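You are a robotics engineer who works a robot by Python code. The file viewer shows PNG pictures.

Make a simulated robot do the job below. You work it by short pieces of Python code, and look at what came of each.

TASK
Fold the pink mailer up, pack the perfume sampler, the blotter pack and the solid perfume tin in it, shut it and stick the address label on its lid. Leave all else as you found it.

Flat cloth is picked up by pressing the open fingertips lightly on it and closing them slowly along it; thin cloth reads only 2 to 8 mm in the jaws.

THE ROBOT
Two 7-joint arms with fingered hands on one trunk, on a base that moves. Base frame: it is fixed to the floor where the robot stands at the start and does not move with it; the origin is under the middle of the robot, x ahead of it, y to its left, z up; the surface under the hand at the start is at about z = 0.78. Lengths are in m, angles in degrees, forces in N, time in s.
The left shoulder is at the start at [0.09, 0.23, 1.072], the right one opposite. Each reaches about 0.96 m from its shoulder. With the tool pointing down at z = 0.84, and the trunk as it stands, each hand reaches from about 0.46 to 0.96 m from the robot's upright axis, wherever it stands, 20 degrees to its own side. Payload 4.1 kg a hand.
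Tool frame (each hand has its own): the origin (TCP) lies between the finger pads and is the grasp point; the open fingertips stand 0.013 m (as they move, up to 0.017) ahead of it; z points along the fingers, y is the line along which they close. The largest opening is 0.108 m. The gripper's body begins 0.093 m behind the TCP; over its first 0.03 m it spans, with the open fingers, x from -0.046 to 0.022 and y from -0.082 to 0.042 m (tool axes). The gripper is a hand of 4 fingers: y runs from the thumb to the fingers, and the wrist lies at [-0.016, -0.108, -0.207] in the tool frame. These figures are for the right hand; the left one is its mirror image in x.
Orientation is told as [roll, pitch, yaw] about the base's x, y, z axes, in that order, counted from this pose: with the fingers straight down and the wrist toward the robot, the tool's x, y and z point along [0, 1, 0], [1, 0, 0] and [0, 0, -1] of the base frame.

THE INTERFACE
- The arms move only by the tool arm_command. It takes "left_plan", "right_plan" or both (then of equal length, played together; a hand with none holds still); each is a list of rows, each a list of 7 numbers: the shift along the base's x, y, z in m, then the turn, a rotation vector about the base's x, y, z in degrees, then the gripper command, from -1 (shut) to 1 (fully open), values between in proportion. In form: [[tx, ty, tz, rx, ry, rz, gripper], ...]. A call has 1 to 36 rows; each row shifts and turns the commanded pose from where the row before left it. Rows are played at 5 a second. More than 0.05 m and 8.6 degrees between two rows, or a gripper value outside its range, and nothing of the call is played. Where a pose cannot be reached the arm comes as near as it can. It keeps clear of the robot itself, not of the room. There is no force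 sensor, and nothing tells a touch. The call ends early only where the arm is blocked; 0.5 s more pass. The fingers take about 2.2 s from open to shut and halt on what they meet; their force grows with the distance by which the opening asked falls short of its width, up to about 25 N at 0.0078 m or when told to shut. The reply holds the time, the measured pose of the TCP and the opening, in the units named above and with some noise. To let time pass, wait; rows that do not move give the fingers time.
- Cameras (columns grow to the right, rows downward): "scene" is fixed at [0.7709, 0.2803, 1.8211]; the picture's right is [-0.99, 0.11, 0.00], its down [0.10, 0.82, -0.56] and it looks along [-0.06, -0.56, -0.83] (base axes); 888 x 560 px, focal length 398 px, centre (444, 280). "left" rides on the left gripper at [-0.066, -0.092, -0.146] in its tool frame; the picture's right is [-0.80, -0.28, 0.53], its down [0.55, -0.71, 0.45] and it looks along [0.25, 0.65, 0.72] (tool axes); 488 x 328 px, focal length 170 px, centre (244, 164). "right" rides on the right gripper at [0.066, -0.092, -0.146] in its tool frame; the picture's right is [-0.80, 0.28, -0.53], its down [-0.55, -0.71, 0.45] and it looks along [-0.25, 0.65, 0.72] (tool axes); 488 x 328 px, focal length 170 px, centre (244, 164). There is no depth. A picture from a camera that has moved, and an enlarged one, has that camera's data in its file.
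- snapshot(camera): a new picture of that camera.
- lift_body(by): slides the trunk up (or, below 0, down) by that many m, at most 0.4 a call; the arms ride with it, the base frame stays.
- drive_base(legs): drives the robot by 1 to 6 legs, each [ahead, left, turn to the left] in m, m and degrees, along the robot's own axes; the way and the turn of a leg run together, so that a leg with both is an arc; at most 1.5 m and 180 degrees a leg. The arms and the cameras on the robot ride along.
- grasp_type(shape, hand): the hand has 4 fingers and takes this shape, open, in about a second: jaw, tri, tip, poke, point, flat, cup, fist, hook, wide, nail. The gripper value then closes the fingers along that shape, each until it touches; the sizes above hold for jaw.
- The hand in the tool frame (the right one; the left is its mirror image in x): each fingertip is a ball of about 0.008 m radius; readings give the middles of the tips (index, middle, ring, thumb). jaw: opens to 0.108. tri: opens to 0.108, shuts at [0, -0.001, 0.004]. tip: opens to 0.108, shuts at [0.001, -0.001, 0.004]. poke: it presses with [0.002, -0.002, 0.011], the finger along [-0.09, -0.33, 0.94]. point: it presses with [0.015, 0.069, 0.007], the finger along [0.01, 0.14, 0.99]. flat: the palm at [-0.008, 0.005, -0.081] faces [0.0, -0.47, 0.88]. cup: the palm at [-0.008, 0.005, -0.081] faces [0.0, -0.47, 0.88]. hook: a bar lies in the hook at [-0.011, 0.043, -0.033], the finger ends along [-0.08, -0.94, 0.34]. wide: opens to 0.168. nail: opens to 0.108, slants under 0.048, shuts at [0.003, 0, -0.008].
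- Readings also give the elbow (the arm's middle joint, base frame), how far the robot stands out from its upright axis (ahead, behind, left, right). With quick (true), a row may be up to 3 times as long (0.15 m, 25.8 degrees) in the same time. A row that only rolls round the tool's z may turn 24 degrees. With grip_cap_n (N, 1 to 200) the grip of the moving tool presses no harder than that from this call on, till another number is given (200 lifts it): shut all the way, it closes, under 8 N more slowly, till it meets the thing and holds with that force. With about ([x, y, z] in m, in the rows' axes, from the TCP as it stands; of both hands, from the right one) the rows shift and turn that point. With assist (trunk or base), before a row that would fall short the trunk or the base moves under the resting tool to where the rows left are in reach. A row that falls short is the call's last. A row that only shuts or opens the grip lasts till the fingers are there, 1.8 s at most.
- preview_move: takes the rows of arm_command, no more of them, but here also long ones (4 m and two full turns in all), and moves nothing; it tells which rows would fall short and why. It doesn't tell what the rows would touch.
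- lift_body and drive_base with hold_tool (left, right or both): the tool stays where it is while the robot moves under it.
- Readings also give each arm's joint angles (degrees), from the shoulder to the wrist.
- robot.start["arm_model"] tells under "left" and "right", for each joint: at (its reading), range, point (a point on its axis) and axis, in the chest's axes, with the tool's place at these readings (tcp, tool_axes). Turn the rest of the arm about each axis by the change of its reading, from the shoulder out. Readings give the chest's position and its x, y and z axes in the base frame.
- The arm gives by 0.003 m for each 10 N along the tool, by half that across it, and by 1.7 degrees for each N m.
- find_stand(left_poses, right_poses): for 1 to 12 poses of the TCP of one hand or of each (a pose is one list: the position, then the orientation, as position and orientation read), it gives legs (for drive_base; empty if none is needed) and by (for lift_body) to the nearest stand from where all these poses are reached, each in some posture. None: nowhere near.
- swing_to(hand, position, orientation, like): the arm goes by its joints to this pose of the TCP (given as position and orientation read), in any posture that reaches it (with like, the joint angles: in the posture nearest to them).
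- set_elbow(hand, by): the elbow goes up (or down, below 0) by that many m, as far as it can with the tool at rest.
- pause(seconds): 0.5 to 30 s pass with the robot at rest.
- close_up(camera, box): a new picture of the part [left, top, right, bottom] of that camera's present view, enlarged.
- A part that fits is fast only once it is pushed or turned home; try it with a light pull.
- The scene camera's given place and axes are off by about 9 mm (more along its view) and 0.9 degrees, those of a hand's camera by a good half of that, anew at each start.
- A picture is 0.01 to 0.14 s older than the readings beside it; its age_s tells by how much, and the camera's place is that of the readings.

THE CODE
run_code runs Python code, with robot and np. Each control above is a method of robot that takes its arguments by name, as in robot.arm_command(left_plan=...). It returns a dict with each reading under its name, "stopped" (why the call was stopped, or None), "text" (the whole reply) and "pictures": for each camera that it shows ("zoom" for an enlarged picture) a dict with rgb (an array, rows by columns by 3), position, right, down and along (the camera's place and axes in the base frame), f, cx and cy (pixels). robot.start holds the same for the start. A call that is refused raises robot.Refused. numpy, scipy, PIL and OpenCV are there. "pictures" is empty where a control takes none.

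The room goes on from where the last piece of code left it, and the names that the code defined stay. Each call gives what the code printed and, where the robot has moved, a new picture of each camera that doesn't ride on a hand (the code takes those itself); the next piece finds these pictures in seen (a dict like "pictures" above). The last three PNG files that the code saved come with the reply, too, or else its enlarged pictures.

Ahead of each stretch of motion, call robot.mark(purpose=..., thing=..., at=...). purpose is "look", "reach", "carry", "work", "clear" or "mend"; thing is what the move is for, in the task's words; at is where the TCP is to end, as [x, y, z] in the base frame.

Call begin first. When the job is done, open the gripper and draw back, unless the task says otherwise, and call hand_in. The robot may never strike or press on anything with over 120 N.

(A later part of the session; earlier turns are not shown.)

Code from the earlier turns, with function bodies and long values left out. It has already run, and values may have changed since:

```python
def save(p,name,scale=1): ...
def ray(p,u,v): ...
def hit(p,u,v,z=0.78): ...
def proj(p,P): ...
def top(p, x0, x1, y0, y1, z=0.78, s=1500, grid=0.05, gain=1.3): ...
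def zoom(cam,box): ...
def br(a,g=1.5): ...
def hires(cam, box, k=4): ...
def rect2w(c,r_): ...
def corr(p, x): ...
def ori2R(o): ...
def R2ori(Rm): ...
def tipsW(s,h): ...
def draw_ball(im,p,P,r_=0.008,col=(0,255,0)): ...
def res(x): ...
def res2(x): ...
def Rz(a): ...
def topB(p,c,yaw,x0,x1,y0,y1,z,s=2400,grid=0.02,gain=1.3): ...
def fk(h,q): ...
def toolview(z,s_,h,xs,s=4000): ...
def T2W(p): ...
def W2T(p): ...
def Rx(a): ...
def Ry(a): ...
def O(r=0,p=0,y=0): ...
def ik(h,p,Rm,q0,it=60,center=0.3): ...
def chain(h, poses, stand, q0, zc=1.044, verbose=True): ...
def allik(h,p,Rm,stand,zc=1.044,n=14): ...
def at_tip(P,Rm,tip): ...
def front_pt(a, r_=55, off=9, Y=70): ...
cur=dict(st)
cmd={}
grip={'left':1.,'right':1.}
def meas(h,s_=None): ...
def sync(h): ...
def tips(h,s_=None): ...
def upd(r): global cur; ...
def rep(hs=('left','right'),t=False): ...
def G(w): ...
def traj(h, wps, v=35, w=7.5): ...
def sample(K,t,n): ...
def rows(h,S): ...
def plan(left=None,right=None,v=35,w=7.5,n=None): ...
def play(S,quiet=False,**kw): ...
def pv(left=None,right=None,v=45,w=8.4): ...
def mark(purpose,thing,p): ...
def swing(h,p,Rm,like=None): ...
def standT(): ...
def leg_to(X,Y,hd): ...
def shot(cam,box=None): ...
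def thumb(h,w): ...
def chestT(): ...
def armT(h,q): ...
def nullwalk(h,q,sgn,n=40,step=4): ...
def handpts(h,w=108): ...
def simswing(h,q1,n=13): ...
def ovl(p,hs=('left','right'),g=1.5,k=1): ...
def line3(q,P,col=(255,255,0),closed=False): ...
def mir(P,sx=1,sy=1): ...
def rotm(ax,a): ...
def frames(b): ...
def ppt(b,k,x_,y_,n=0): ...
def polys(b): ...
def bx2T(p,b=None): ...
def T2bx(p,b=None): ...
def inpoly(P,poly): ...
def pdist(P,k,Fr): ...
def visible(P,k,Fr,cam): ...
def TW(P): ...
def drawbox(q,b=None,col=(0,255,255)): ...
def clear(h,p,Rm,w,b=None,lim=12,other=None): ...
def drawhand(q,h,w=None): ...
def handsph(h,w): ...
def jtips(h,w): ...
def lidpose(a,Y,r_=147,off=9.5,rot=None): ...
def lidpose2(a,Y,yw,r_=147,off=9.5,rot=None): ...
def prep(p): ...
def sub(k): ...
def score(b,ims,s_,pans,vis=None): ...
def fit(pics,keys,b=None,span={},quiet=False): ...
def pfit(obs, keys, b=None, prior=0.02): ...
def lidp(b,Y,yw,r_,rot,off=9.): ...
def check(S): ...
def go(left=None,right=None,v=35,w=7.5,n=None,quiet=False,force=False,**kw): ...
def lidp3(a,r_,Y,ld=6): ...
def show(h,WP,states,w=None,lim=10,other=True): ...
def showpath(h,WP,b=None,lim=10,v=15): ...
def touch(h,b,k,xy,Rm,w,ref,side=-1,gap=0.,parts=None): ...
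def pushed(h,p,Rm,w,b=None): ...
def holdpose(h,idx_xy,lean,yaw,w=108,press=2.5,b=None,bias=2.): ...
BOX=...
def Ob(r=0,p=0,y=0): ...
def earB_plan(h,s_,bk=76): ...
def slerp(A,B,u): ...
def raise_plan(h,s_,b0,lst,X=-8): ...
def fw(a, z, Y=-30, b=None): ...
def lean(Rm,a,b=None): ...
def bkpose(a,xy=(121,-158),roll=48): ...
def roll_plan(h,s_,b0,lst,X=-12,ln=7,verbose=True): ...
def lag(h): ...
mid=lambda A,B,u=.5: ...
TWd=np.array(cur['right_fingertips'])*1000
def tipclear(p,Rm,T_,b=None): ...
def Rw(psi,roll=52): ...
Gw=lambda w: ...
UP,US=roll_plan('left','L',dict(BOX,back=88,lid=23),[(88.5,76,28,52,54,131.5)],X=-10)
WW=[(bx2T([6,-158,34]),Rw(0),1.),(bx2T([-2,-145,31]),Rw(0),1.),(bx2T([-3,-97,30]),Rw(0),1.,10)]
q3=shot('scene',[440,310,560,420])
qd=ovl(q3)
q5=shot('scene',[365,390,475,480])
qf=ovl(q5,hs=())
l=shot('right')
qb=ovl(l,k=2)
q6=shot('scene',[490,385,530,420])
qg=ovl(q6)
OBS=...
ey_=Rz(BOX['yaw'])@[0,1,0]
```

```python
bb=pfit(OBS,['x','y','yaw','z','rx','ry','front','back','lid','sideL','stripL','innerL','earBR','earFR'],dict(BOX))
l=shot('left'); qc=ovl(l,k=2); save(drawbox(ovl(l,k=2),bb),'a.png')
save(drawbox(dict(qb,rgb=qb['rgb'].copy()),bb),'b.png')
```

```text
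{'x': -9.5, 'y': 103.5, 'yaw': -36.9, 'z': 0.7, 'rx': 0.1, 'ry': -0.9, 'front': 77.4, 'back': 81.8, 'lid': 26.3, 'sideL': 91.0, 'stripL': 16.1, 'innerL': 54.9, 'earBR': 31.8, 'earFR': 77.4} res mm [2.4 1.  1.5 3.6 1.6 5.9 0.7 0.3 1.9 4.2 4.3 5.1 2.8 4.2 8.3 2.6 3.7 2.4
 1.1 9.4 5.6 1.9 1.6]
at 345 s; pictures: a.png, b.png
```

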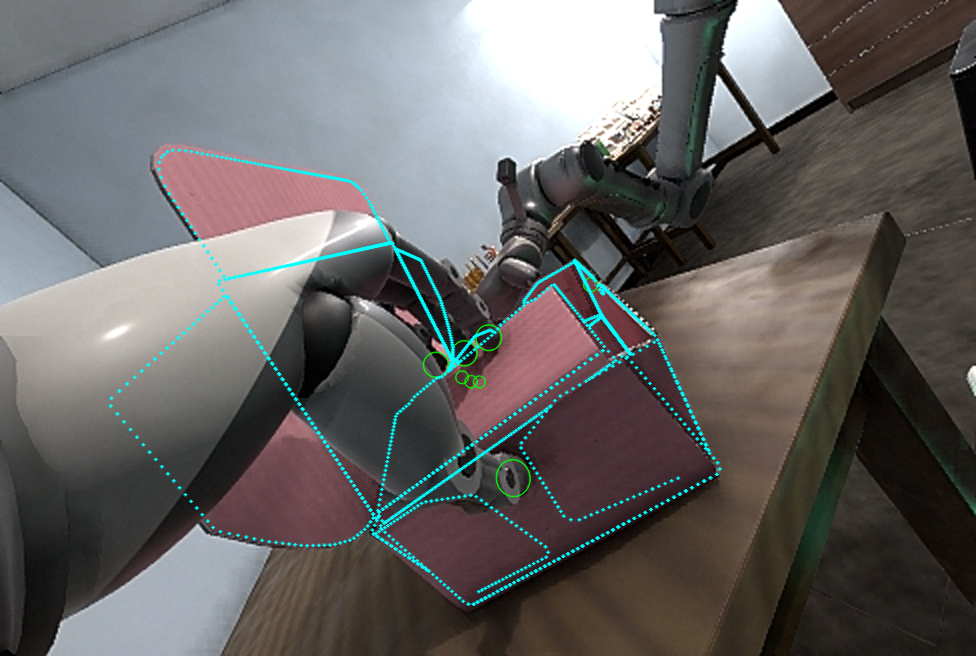

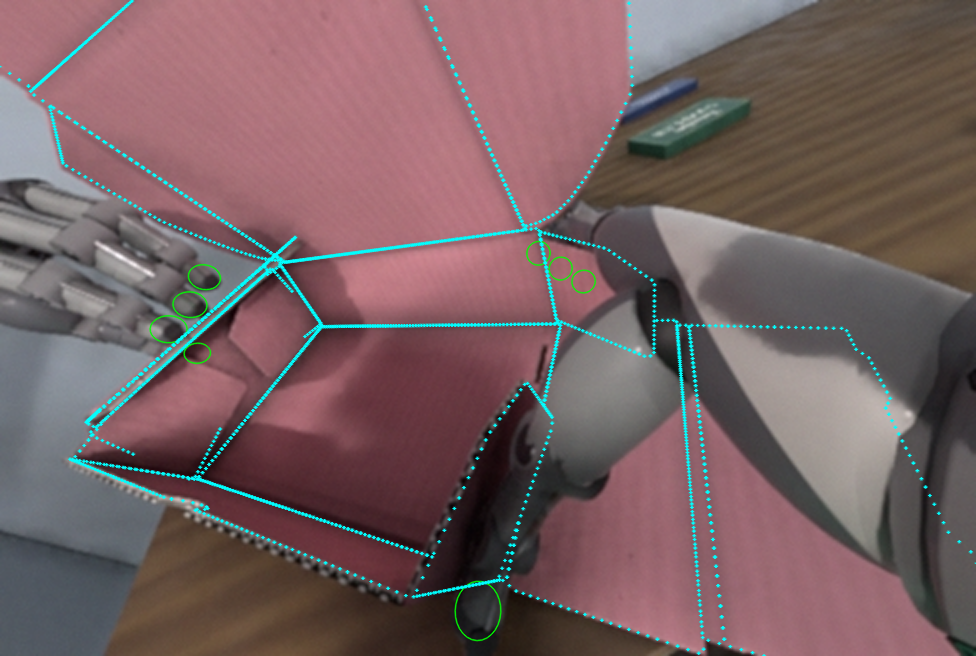

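```python
pr,Rr=cmd['right']
pH=pr-Rr[:,2]*5
mark('work','front and back walls of the pink mailer',pH)
go(right=[(pH,Rr,Gw(146))],n=5,grip_cap_n=15)
print(cur['right_grip_width'],np.round(T2bx(tips('left')),1),np.round(T2bx(tips('right')),1))
print(np.round(np.array(cur['right_fingertips'])*1000))
q3=shot('scene',[440,310,560,420]); qd=ovl(q3); save(qd,'a.png')
q5=shot('scene',[365,390,475,480]); qf=ovl(q5,hs=()); save(qf,'b.png')
l=shot('right'); qb=ovl(l,k=2); save(qb,'c.png')
```

```text
right t=347.2 pos [-73.5  17.7  35. ] err [-1.   1.2  1.9] [0.1 0.1 0.1] w 0.1622 q [16, 35, -20, 132, 34, -66, 78]
0.1622 [[-25.2  66.8 100.6]
 [ -7.8  67.8 103.2]
 [ 10.1  69.1 109.6]
 [ -8.8 127.   60.3]] [[  89.  -114.    51. ]
 [  88.9 -124.7   36.6]
 [  85.1 -134.8   22.9]
 [ -87.6 -124.    36.4]]
[[  8.  88. -16.]
 [-10.  88. -16.]
 [-27.  84. -15.]
 [ -9. -88. -14.]]
at 347 s; pictures: scene, a.png, b.png, c.png
```

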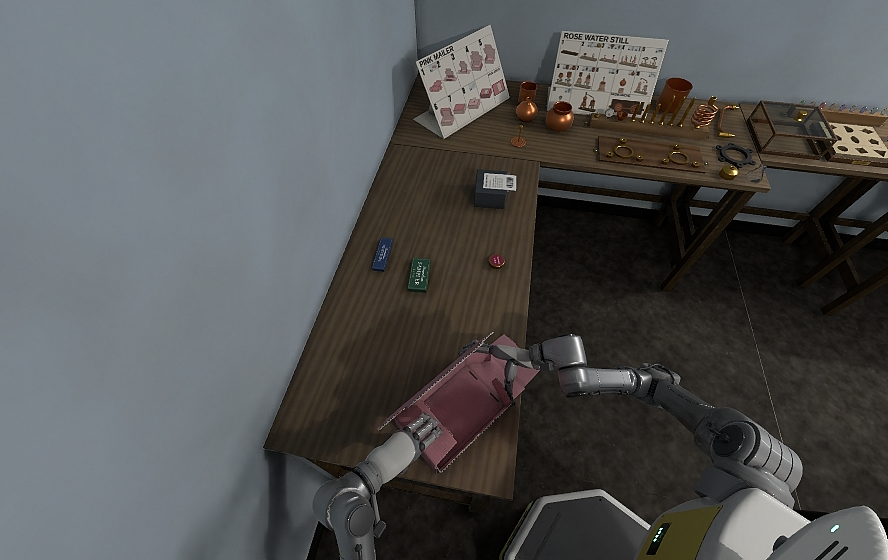

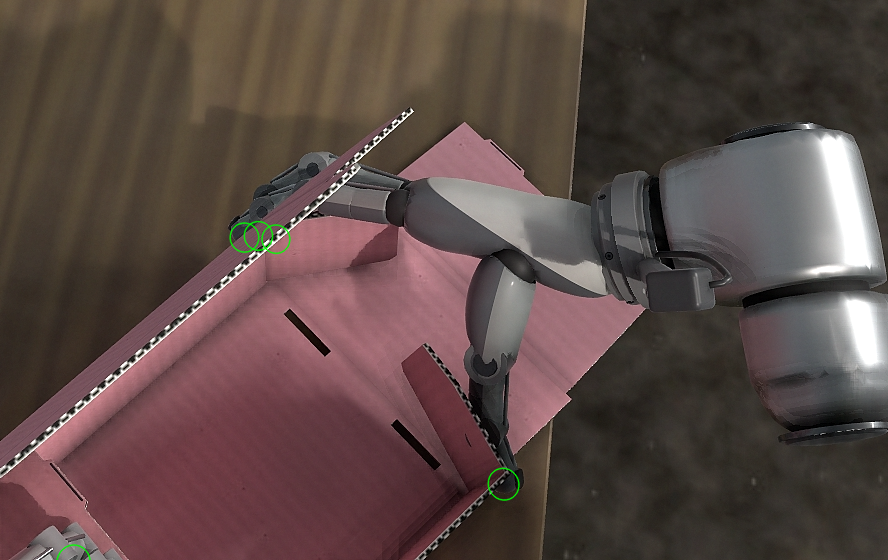

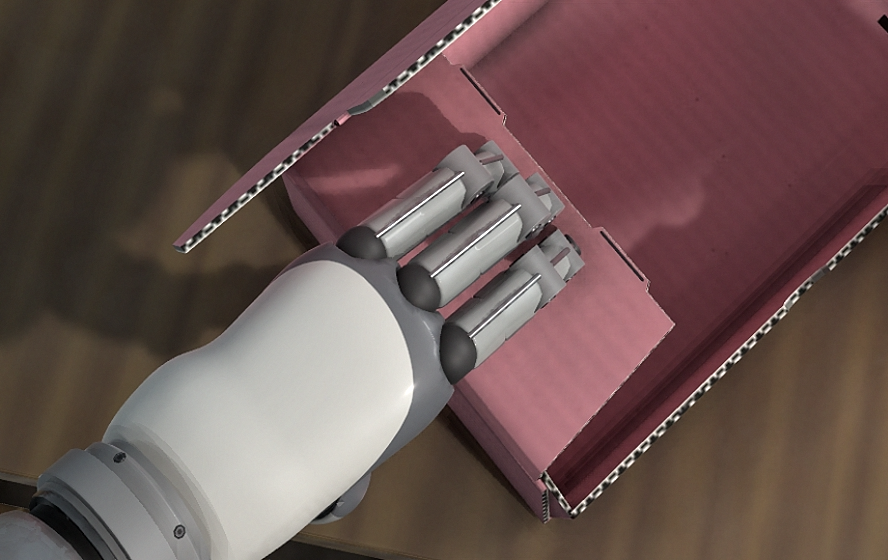

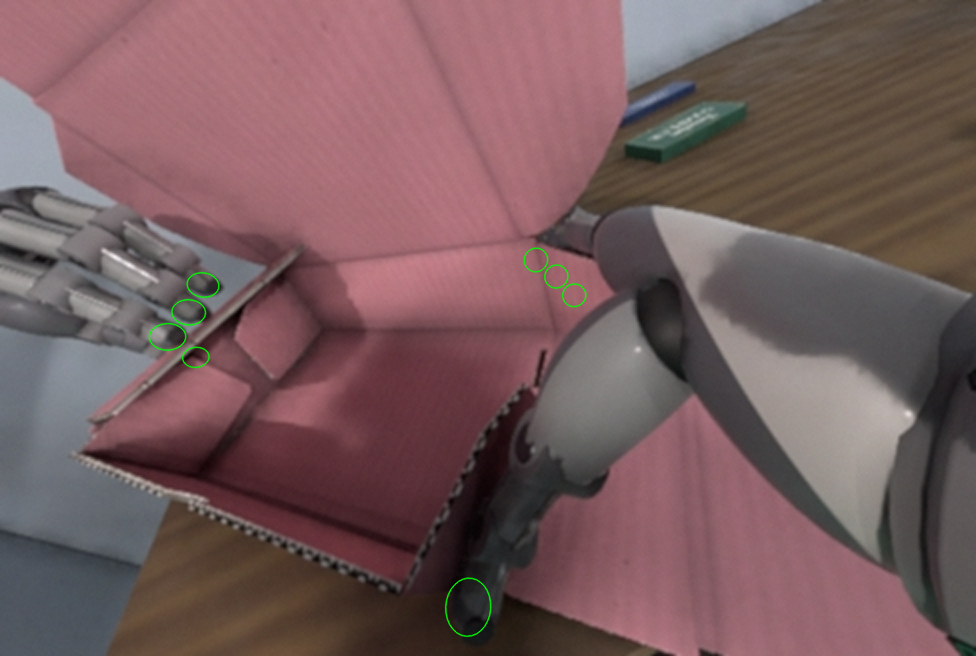

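```python
q4=shot('scene',[420,450,460,480]); qe=ovl(q4,hs=()); save(qe,'a.png')
l=shot('left',[270,130,380,250]); qh=ovl(l,hs=(),k=2); save(qh,'b.png')
l=shot('right',[30,110,190,250]); qg=ovl(l,hs=(),k=2); save(qg,'c.png')
```

```text
at 347 s; pictures: a.png, b.png, c.png
```

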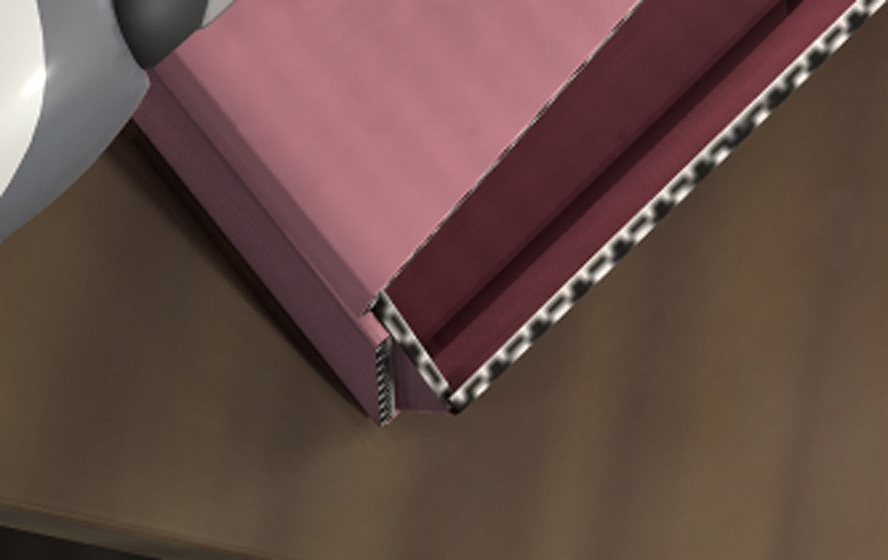

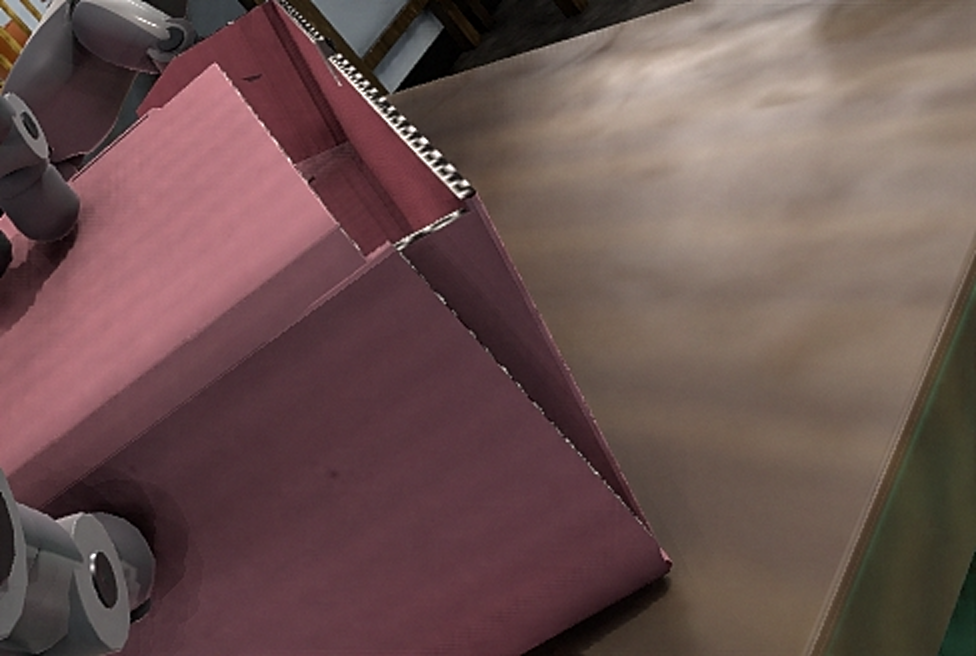

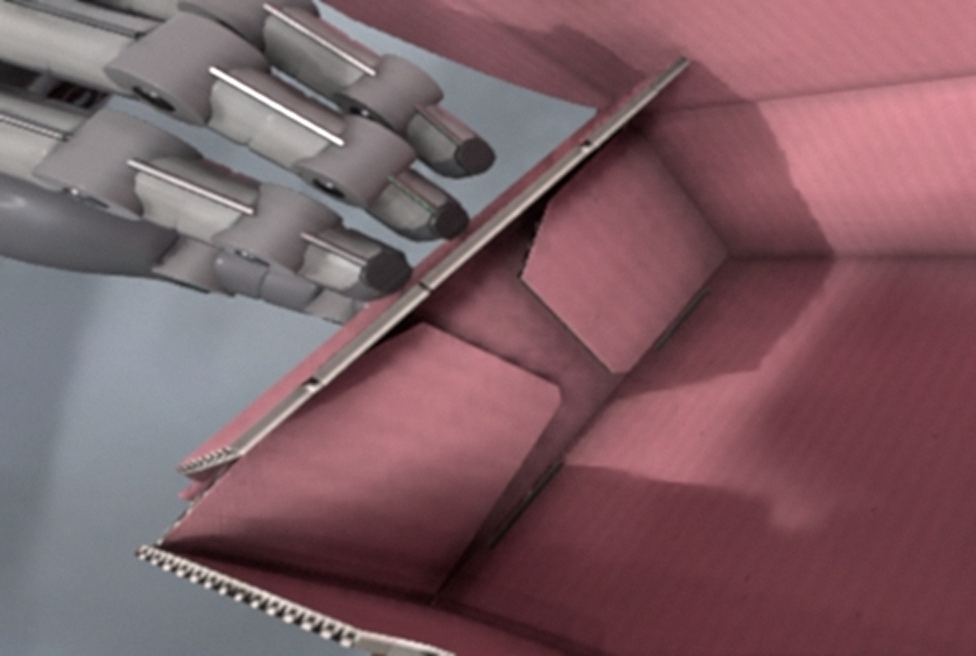

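```python
pr,Rr=cmd['right']
pW=bx2T([0,-178,92])
mark('mend','front wall of the pink mailer',pW)
go(right=[(pr-Rr[:,2]*6,Rr,1.,3),(pr-Rr[:,2]*40-10*ey_,Rr,1.,15),(pW,Rw(0,45),1.)],v=25,quiet=True)
r=upd(robot.grasp_type(shape='jaw',hand='right')); grip['right']=1.
rep()
q3=shot('scene',[440,310,560,420]); qd=ovl(q3); save(qd,'a.png')
q5=shot('scene',[365,390,475,480]); qf=ovl(q5,hs=()); save(qf,'b.png')
l=shot('right'); qb=ovl(l,k=2); save(qb,'c.png')
```

```text
left t=349.9 pos [ 38.2 190.9  83.4] err [1.4 1.1 2.6] [0.3 0.1 0. ] w 0.0579 q [44, 42, -22, 99, 118, -71, -58]
right t=349.9 pos [-117.4  -37.9   90.7] err [-0.7  0.9 -1.3] [ 0.1  0.  -0.2] w 0.1067 q [19, 47, -12, 138, 47, -74, 80]
at 350 s; pictures: scene, a.png, b.png, c.png
```

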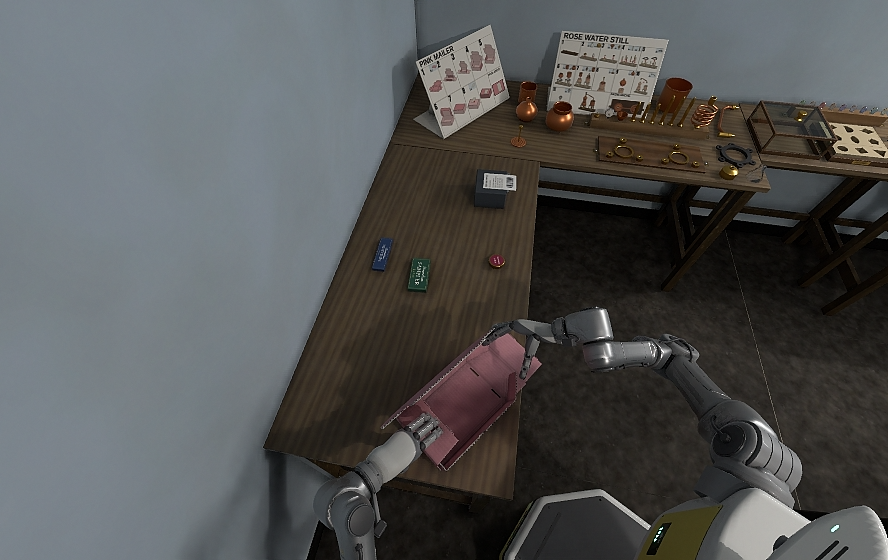

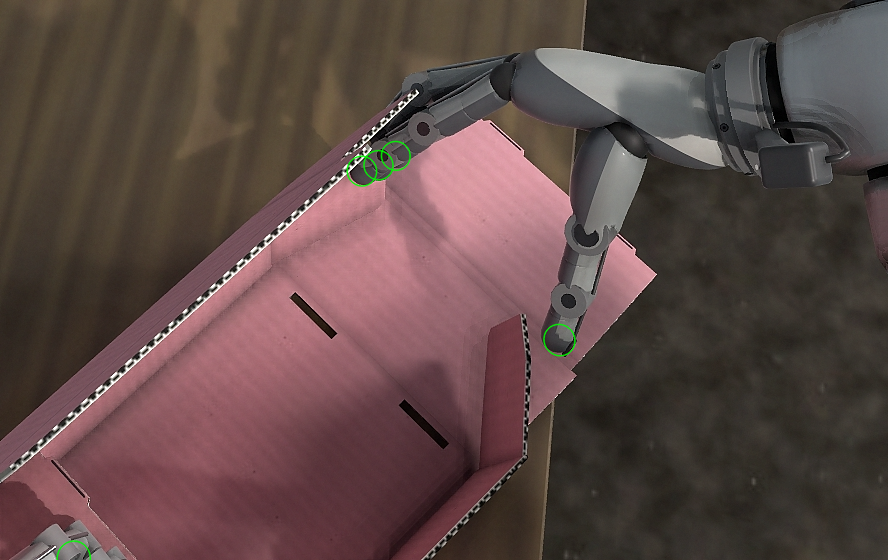

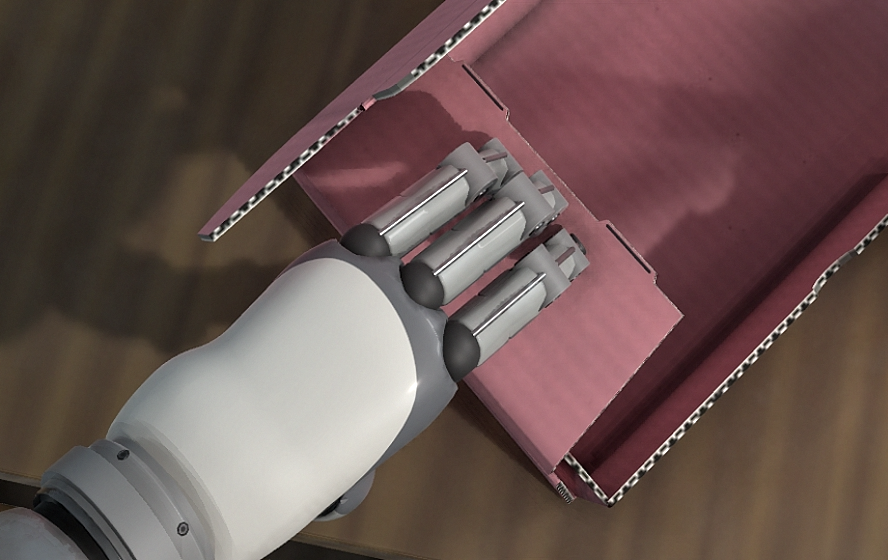

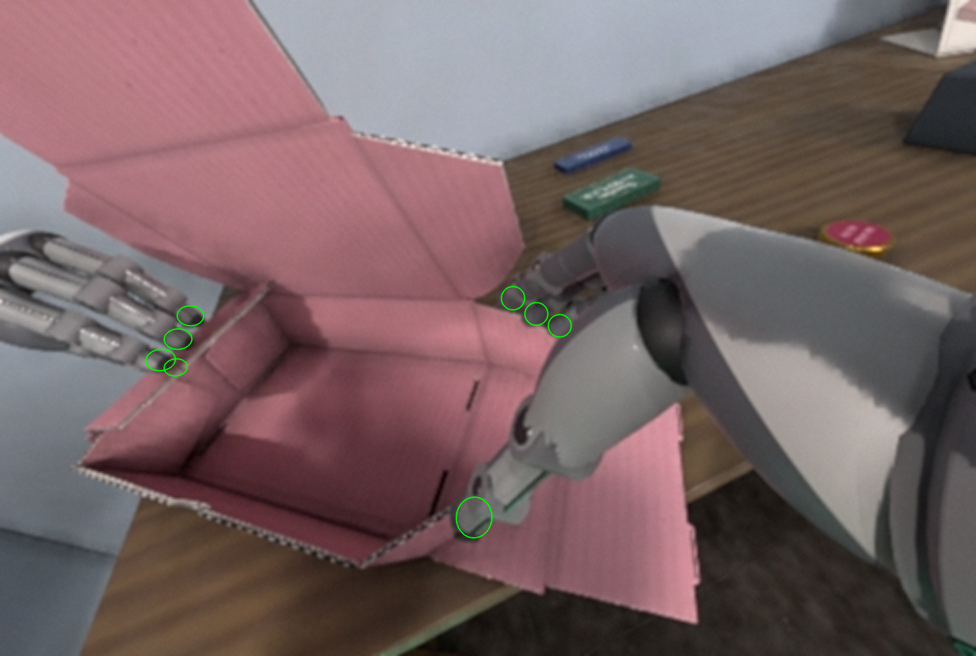

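```python
OBS=[(qd,'innerR',(-70.4,-267.3),(657,275)),(qd,'wingR',(268.2,-171.2),(417,92)),(qd,'earFR',(-129.2,-189.5),(522,315)),(qd,'sideR',(-78,-192),(576,374)),(qd,'front',(-147,-118),(525,458)),(qd,'earBR',(81.5,-188),(386,207)),(qd,'base',(76,-120.5),(273,269)),
(qf,'wingL',(268.2,171.2),(212,239)),(qf,'wingL',(213,171.2),(199,235)),(qf,'innerL',(-70.4,267.3),(683,314)),(qf,'sideL',(-78,192),(558,484)),(qf,'sideL',(-78,124),(572,500)),(qf,'front',(-147,118),(609,504)),(qf,'innerL',(-73.6,198.3),(561,461)),(qf,'sideL',(78,192),(294,178)),
(qb,'back',(147.5,-118),(474,301)),(qb,'front',(-147,-118),(362,567)),(qb,'front',(-147,118),(79,466)),(qb,'innerL',(-70.4,267.3),(121,429)),(qb,'innerL',(70.4,267.3),(269,286)),(qb,'base',(76,120.5),(292,346)),(qb,'wingR',(268.2,-171.2),(501,162)),(qb,'wingR',(213,-171.2),(523,246)),(qb,'innerR',(-70.4,-267.3),(697,623))]
BOX.update(pfit(OBS,['x','y','yaw','front','back','lid','sideL','stripL','innerL','earBR','earFR'],dict(BOX,earFR=40,earBR=15)))
ey_=Rz(BOX['yaw'])@[0,1,0]; ex_=Rz(BOX['yaw'])@[1,0,0]
print(np.round(T2bx(tips('left')),1))
RF=Ob(10,2,0); pc,Rc=cmd['right']
WPr=[(bx2T([-35,-150,112]),slerp(Rc,RF,0.4),G(70)),(bx2T([-76,-50,104]),slerp(Rc,RF,0.9),G(44)),(bx2T([-86,-36,86]),RF,G(40)),(fw(BOX['front'],52,-28),RF,G(26))]
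showpath('right',WPr,lim=10)
pv(right=WPr)
q_=chain('right',[(str(i),w_[0],w_[1]) for i,w_ in enumerate(WPr)],standT(),cur['right_joint angles'])
```

```text
{'x': -16.2, 'y': 92.8, 'yaw': -35.7, 'front': 75.7, 'back': 84.6, 'lid': 23.6, 'sideL': 84.9, 'stripL': 34.4, 'innerL': 42.4, 'earBR': 15.5, 'earFR': 40.6} res mm [1.8 0.8 0.6 3.8 1.2 1.9 2.  0.8 2.7 2.6 3.2 4.2 1.7 4.5 4.7 1.1 3.1 2.2
 2.1 8.9 1.8 2.3 2.9 1.8]
[[-24.2  78.7 100.7]
 [ -6.7  79.3 103.3]
 [ 11.2  80.2 109.7]
 [ -6.1 138.7  59.8]]
14 [-105.  122.   49.] middle/front 10
7 rows: every row is in reach
right fingertips at the last pose, as now bent (base frame): [[0.685, 0.005, 0.827], [0.67, -0.005, 0.824], [0.656, -0.017, 0.825], [0.599, 0.095, 0.831]]
0          [ 41  71 -39 142  48 -70  99] err 0.006 0.8 margin 2 elbow [-564 -227  196] wrist [-286  -47  282]
1          [ 77  57 -73 142  51 -89 117] err 0.011 1.5 margin 2 elbow [-394 -195  288] wrist [-220  100  305]
2          [ 81  53 -79 142  50 -91 120] err 0.005 0.7 margin 2 elbow [-366 -179  297] wrist [-216  129  290]
3          [ 74  49 -79 141  43 -94 119] err 0.000 0.0 margin 2 elbow [-358 -173  247] wrist [-217  139  253]
at 350 s; pictures: scene
```

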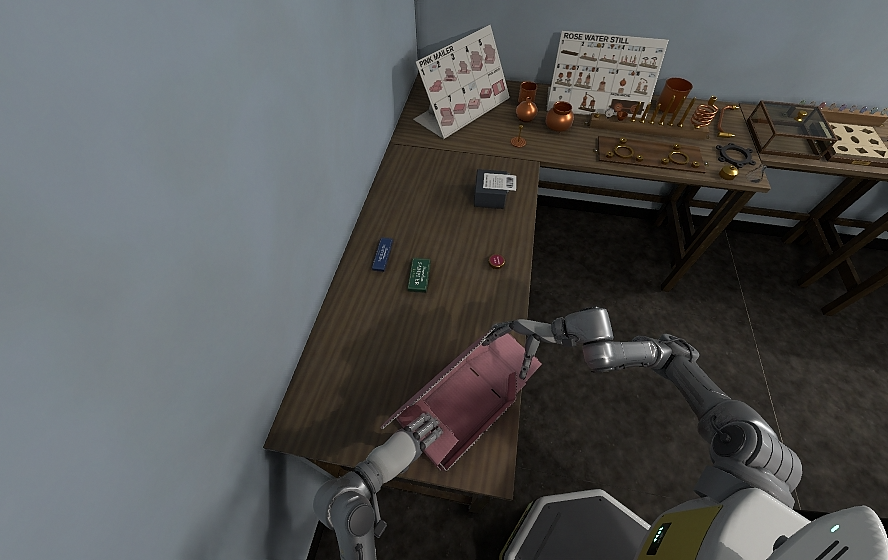

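```python
mark('reach','front wall of the pink mailer',WPr[-1][0])
go(right=WPr,v=28,quiet=True)
p0=fw(BOX['front'],52,-28)+1.5*ex_
go(right=[(p0,RF,-1)],n=1,grip_cap_n=12,quiet=True)
go(right=[(p0,RF,-1)],n=2)
print(np.round(T2bx(tips('right')),1))
pF=fw(90.5,52,-28)+2.5*ex_-[0,0,4.5]
mark('work','front wall of the pink mailer',pF)
go(right=[(p0-[0,0,2],RF,-1,2),(fw(83,52,-28)+2*ex_-[0,0,4],RF,-1),(pF,RF,-1)],v=4)
print(np.round(T2bx(tips('left')),1),np.round(T2bx(tips('right')),1))
q5=shot('scene',[365,390,475,480]); qf=ovl(q5,hs=()); save(qf,'a.png')
l=shot('right',[90,30,300,170]); qb=ovl(l,hs=(),k=2); save(qb,'b.png')
q3=shot('scene',[440,310,560,420]); qd=ovl(q3); save(qd,'c.png')
```

```text
right t=354.4 pos [-104.1  122.    50. ] err [-0.7  0.9  1.3] [-0.1  0.1  0.2] w 0.0001 q [61, 42, -64, 142, 40, -107, 110]
[[-84.9 -17.2  47.2]
 [-83.1 -36.8  45.2]
 [-83.5 -53.2  44.5]
 [-98.7 -26.3  47.3]]
right t=355.9 pos [-93.7 113.5  48.9] err [-1.8  0.8  3.1] [0.1 0.  0.2] w 0.0001 q [62, 42, -64, 140, 40, -104, 108]
[[-27.3  77.5  98.7]
 [ -9.   78.2 101.5]
 [  8.9  79.3 107.9]
 [ -8.4 137.6  57.9]] [[-72.7 -19.7  46.3]
 [-71.6 -37.   43.6]
 [-71.  -54.9  44.1]
 [-85.2 -27.1  46.3]]
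at 356 s; pictures: scene, a.png, b.png, c.png
```

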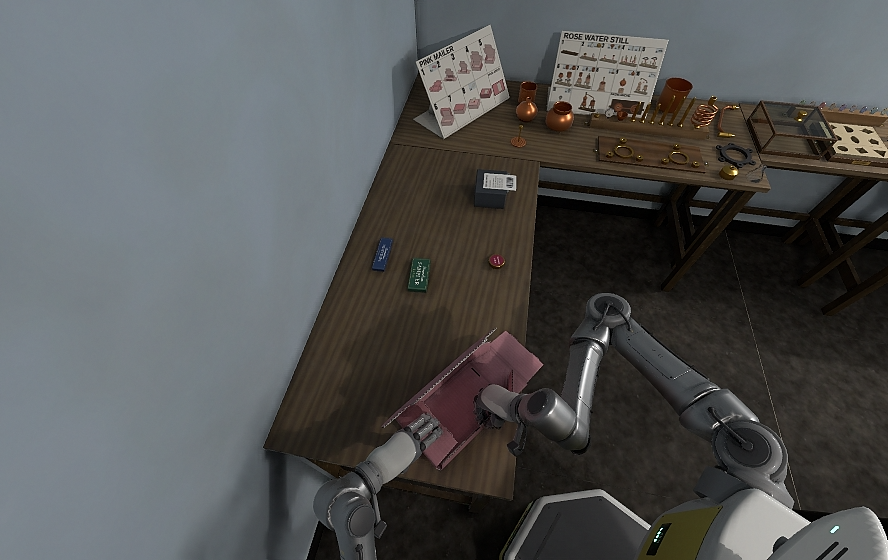

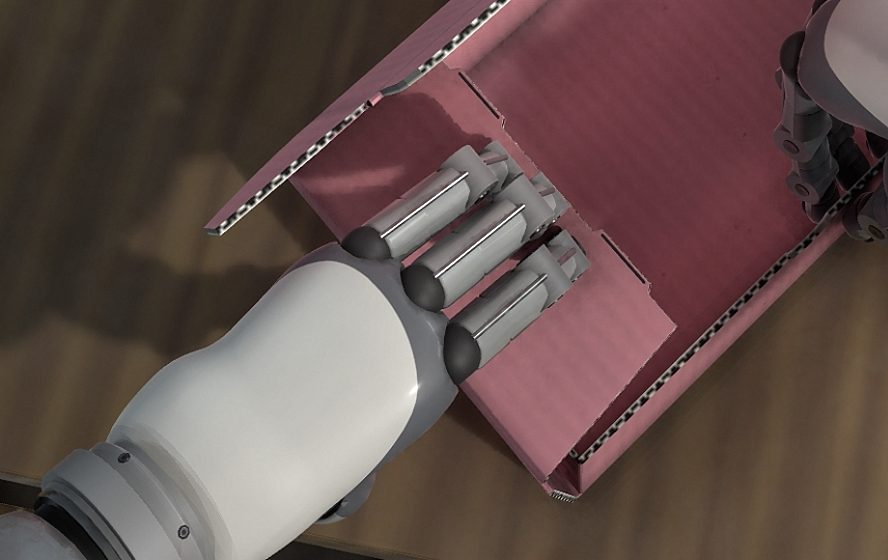

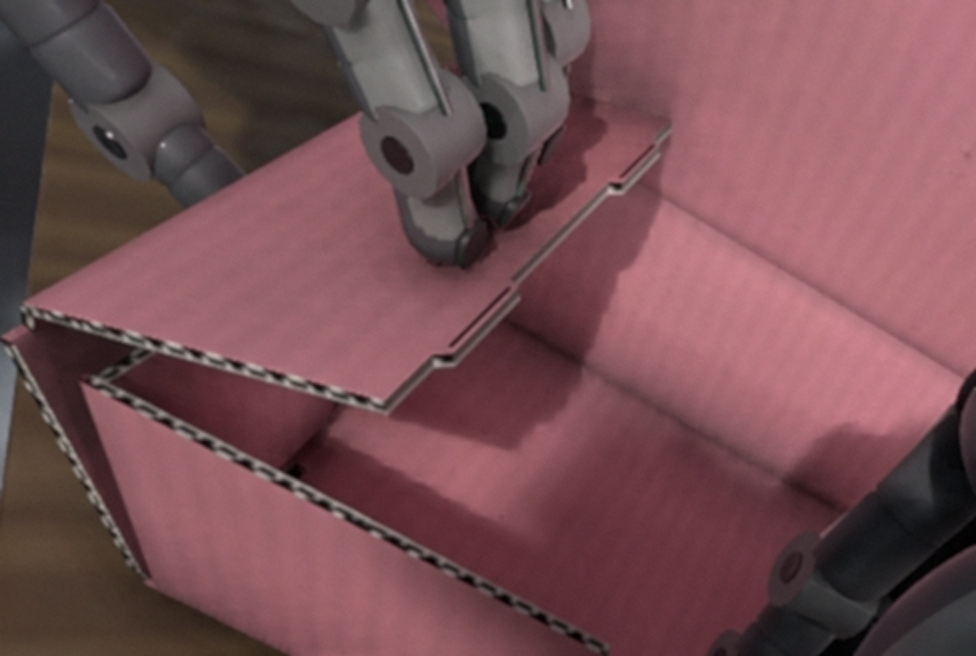

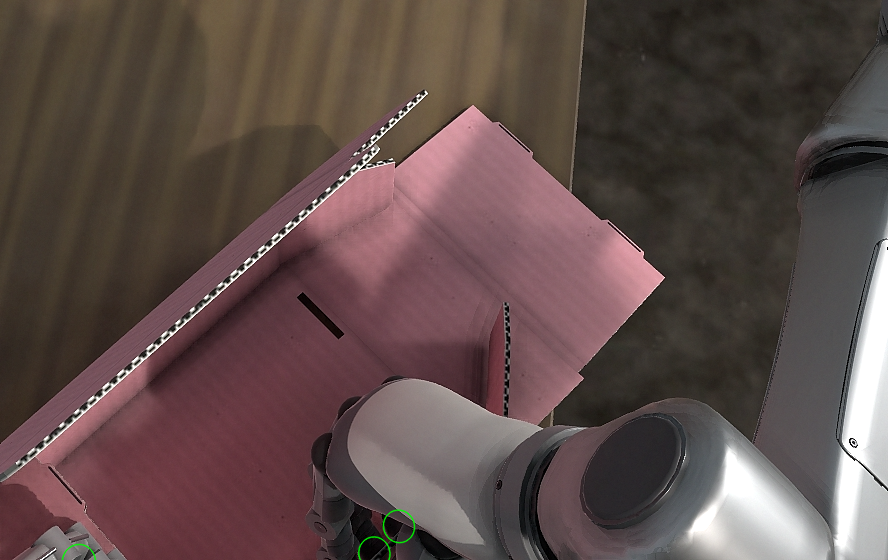

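```python
OBS=[(qd,'innerR',(-70.4,-267.3),(665,278)),(qd,'innerR',(70.4,-267.3),(473,105)),(qd,'wingR',(268.2,-171.2),(426,92)),(qd,'earFR',(-129.2,-189.5),(506,303)),(qd,'sideR',(-78,-192),(583,377)),(qd,'earBR',(81.5,-188),(394,206)),(qd,'earBR',(129.2,-189.5),(394,161)),
(qf,'wingL',(268.2,171.2),(219,233)),(qf,'wingL',(213,171.2),(206,229)),(qf,'innerL',(-70.4,267.3),(677,326)),(qf,'sideL',(-78,192),(552,495)),(qf,'sideL',(-78,124),(573,498)),(qf,'front',(-147,118),(578,458)),(qf,'innerL',(-73.6,198.3),(549,474)),(qf,'base',(-76,120.5),(579,496)),
(qb,'front',(-147,118),(86,381)),(qb,'innerL',(-70.4,267.3),(386,407)),(qb,'innerL',(70.4,267.3),(669,128)),(qb,'innerL',(-73.6,198.3),(25,310)),(qb,'sideL',(-78,192),(6,342)),(qb,'sideL',(-78,124),(138,574))]
BOX.update(pfit(OBS,['x','y','yaw','front','back','lid','sideL','stripL','innerL','earBR','earFR'],dict(BOX,front=89,sideL=82)))
ey_=Rz(BOX['yaw'])@[0,1,0]; ex_=Rz(BOX['yaw'])@[1,0,0]
print(np.round(T2bx(tips('left')),1),np.round(T2bx(tips('right')),1))
RW,RS=roll_plan('left','L',dict(BOX,earFL=89,earBL=89),[(90,80,40,51,54,129.6),(90,98,48,49,50,129.5),(90,116,56,47,46,129.5),(90,135,65,45,42,129.4),(90,152,74,44,37,129.4),(90,166,82,43,33,129.4)],X=-6,ln=5)
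```

```text
{'x': -18.2, 'y': 90.6, 'yaw': -36.2, 'front': 88.8, 'back': 82.1, 'lid': 28.0, 'sideL': 79.1, 'stripL': 30.4, 'innerL': 54.6, 'earBR': 16.4, 'earFR': 40.6} res mm [0.9 1.8 0.8 0.3 2.1 2.  0.8 0.4 0.5 2.4 2.1 3.3 3.4 3.7 2.  3.8 1.3 0.7
 3.  2.4 4.5]
[[-27.7  80.2  98.7]
 [ -9.4  81.1 101.5]
 [  8.4  82.3 107.9]
 [ -9.4 140.5  57.9]] [[-72.2 -17.4  46.3]
 [-70.9 -34.7  43.6]
 [-70.1 -52.6  44.1]
 [-84.6 -24.9  46.3]]
80 pit -32 w 57 [-15. 100.  78.] thumb/earFL 2, thumb/sideL 0, thumb/stripL 7, index/innerL 0
98 pit -22 w 53 [-15.  99.  68.] thumb/earFL 1, thumb/sideL 0, index/innerL 0
116 pit -14 w 46 [-16. 100.  58.] thumb/earFL 2, thumb/sideL 0, thumb/stripL 8, index/innerL 0
135 pit -5 w 37 [-16. 103.  49.] thumb/earFL 2, thumb/sideL 0, thumb/stripL 7, index/innerL 0
152 pit 0 w 27 [-16. 107.  42.] thumb/earFL 2, thumb/sideL 0, thumb/stripL 7, index/innerL 0
166 pit 3 w 18 [-16. 112.  37.] thumb/earFL 2, thumb/sideL 1, thumb/stripL 7, index/innerL 0
at 356 s; pictures: none, as the robot has not moved
```

```python
mark('work','left inner panel of the pink mailer',RW[-1][0])
go(left=[(RW[0][0]+[0,0,3],RW[0][1],RW[0][2],5),RW[1]],v=7,w=4)
print(np.round(T2bx(tips('left')),1))
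if lag('left')<4.5:
    go(left=[RW[2]],v=6,w=4); print(np.round(T2bx(tips('left')),1))
if lag('left')<4.5:
    go(left=[RW[3]],v=6,w=4); print(np.round(T2bx(tips('left')),1))
q5=shot('scene',[365,390,475,480]); qf=ovl(q5,hs=()); save(qf,'a.png')
l=shot('right',[90,30,300,170]); qb=ovl(l,hs=(),k=2); save(qb,'b.png')
l=shot('left'); qc=ovl(l,hs=(),k=2); save(qc,'c.png')
```

```text
left t=357.5 pos [ 27.3 181.2  70.5] err [-0.5  2.1  2.7] [ 0.2 -0.1  0.2] w 0.0491 q [50, 44, -31, 104, 108, -70, -46]
[[-25.5  70.   77.5]
 [ -8.2  68.6  79.3]
 [  9.1  73.2  84.1]
 [-12.9 128.9  56.1]]
left t=358.6 pos [ 28.5 181.8  59.7] err [0.4 1.5 1.6] [-0.  -0.2  0.1] w 0.0464 q [54, 45, -36, 107, 102, -71, -41]
[[-25.   72.2  62. ]
 [ -7.   70.8  63.9]
 [  9.8  76.1  68.4]
 [-12.2 130.1  50.1]]
left t=359.7 pos [ 30.6 184.8  50.9] err [1.  1.7 1.7] [ 0.1 -0.1 -0.1] w 0.0403 q [57, 45, -41, 108, 97, -74, -36]
[[-23.9  79.5  48.6]
 [ -6.9  79.1  50.8]
 [ 10.3  81.7  55.3]
 [-13.6 131.8  46.8]]
at 360 s; pictures: scene, a.png, b.png, c.png
```

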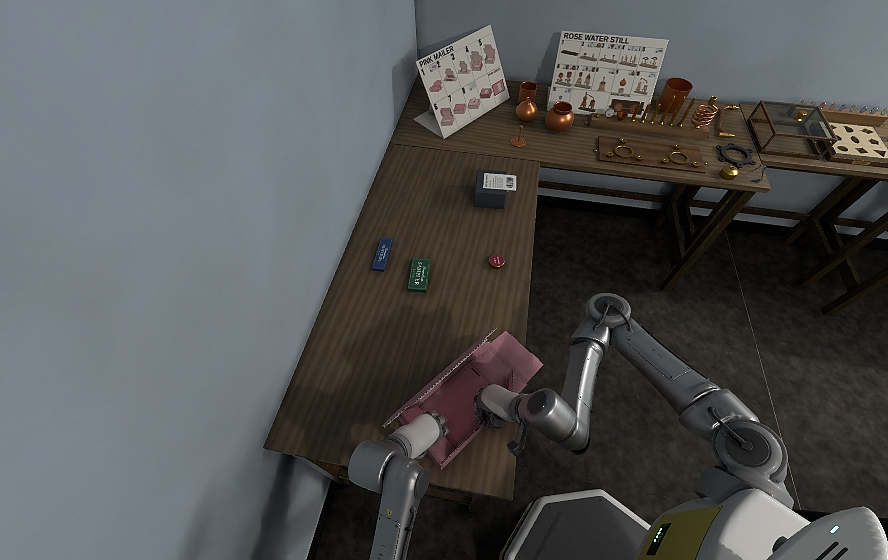

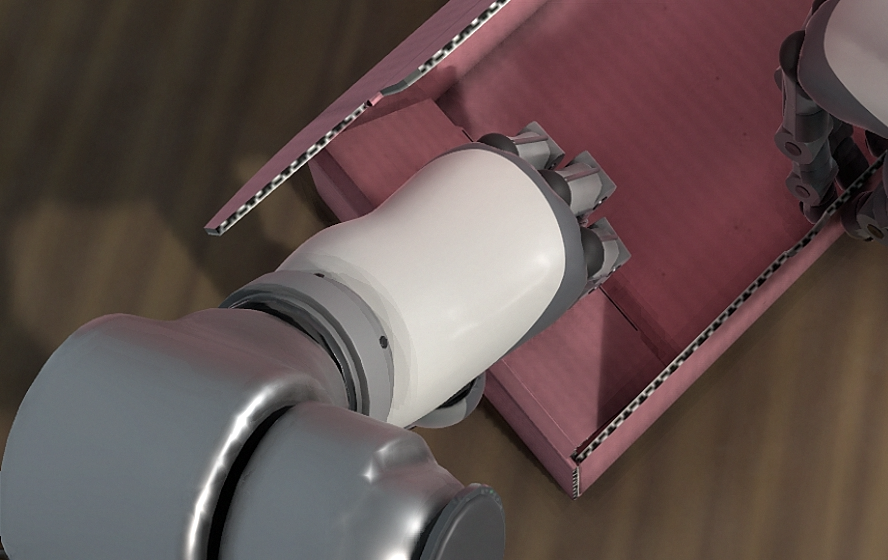

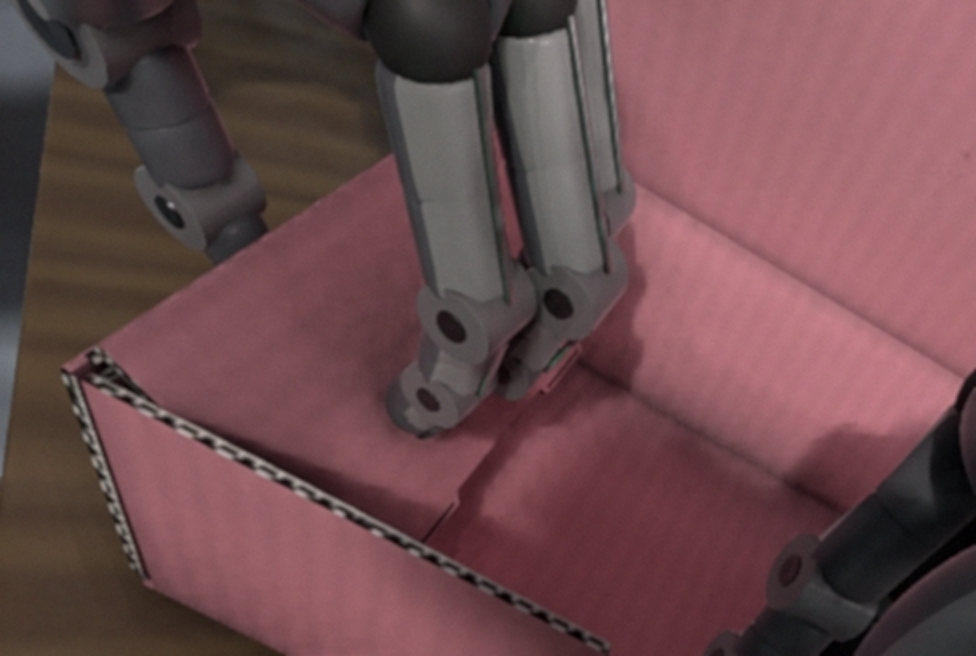

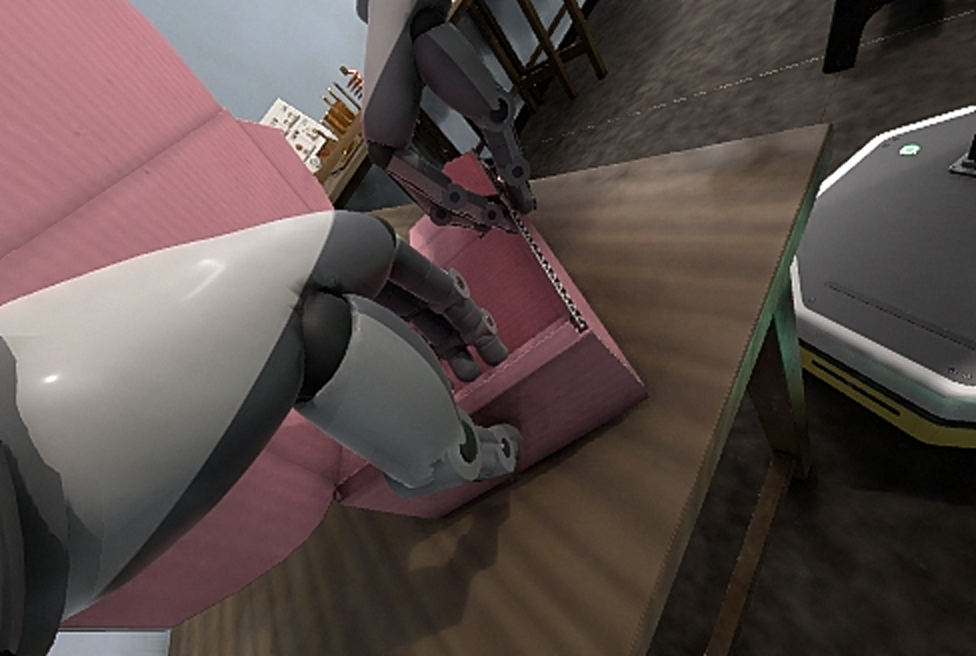

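```python
go(left=[(RW[4][0]-1*ey_,RW[4][1],RW[4][2]),(RW[5][0]-1*ey_,RW[5][1],RW[5][2])],v=4,w=3,grip_cap_n=15)
print(np.round(T2bx(tips('left')),1))
q5=shot('scene',[365,390,475,480]); qf=ovl(q5,hs=()); save(qf,'a.png')
l=shot('right',[90,30,300,170]); qb=ovl(l,hs=(),k=2); save(qb,'b.png')
l=shot('left',[150,130,350,280]); qc=ovl(l,hs=(),k=2); save(qc,'c.png')
```

```text
left t=361.6 pos [ 35.8 192.6  41.1] err [1.7 2.9 4.3] [-0.   0.   0.1] w 0.0232 q [60, 45, -45, 109, 92, -77, -32]
[[-24.2 101.3  37.3]
 [ -5.7  99.2  38.8]
 [  9.9  98.3  43.1]
 [-16.6 130.3  39.9]]
at 362 s; pictures: scene, a.png, b.png, c.png
```

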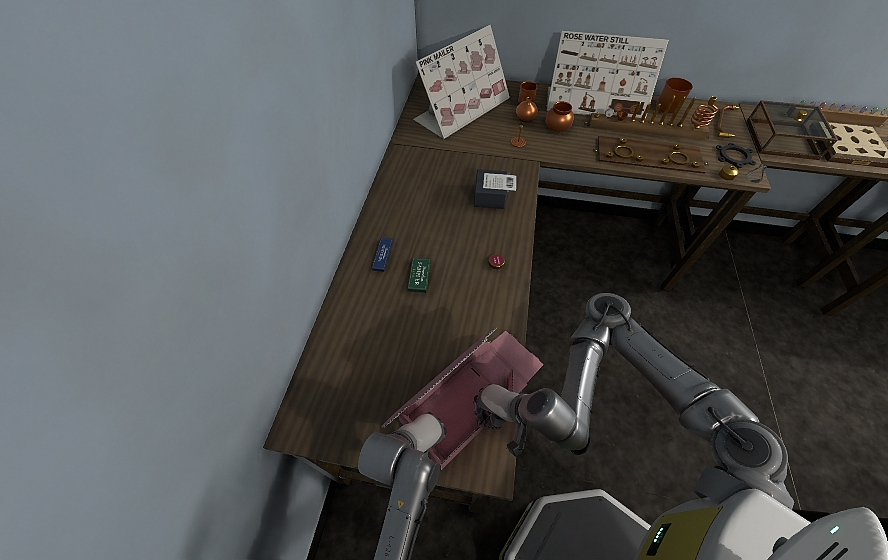

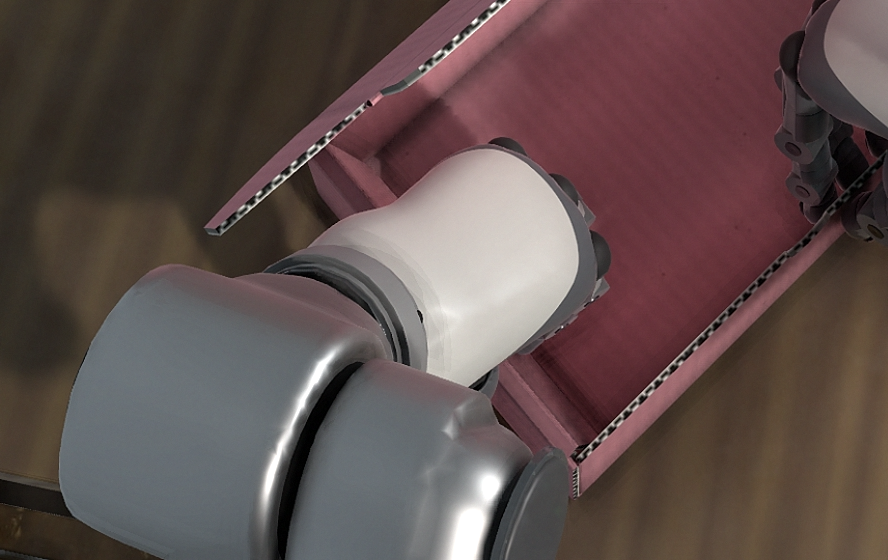

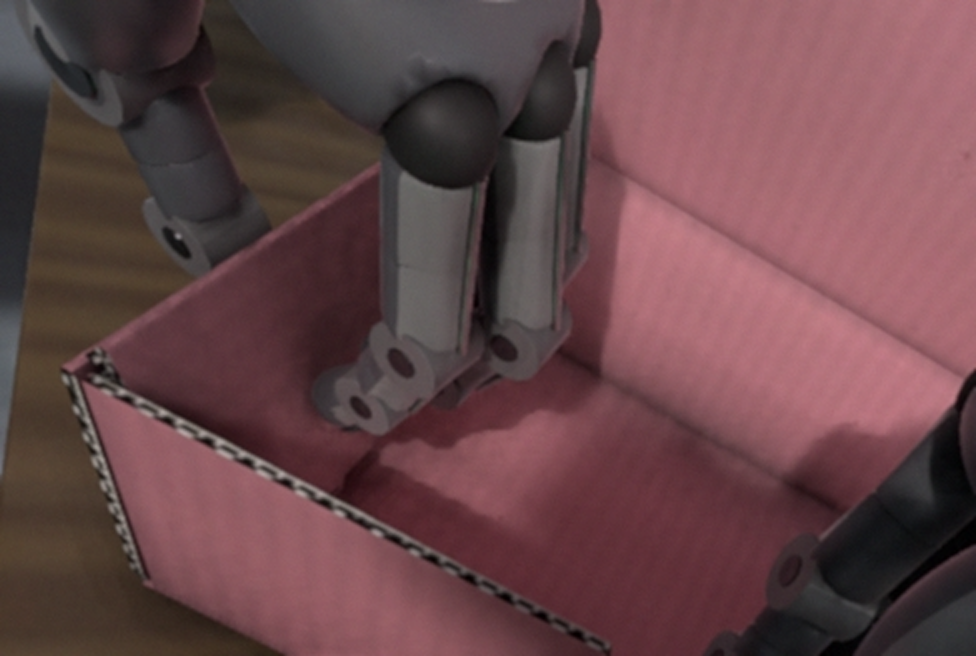

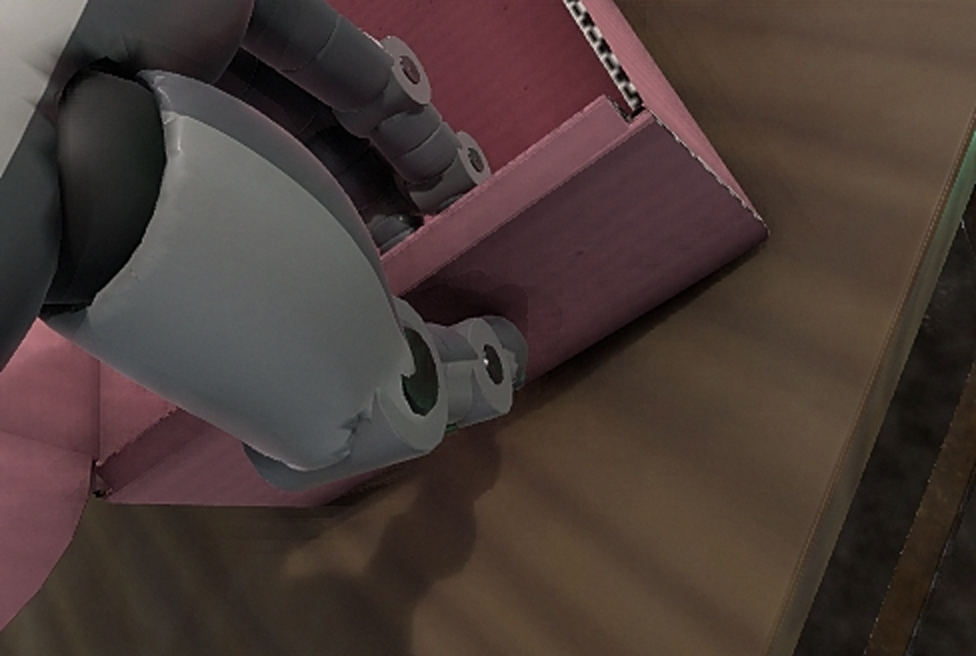

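```python
pl,Rl=cmd['left']; print(np.round(T2bx(pl),1))
pk=bx2T([T2bx(pl)[0],115.5,32])
go(left=[(pk,Rl,-1)],n=4,grip_cap_n=18)
print(np.round(T2bx(tips('left')),1))
q5=shot('scene',[365,390,475,480]); qf=ovl(q5,hs=()); save(qf,'a.png')
l=shot('right',[90,60,230,153]); qb=ovl(l,hs=(),k=2); save(qb,'b.png')
l=shot('left',[150,130,350,280]); qc=ovl(l,hs=(),k=2); save(qc,'c.png')
```

```text
[-16.5 110.9  36.8]
left t=363.2 pos [ 36.  195.4  38.2] err [-0.8  1.9  6.2] [-0.3 -0.2 -0.1] w 0.0166 q [59, 45, -45, 109, 92, -77, -33]
[[-26.  105.5  33.7]
 [ -7.9 104.5  36.4]
 [  8.9 104.6  40.6]
 [-19.6 128.4  38.4]]
at 363 s; pictures: scene, a.png, b.png, c.png
```

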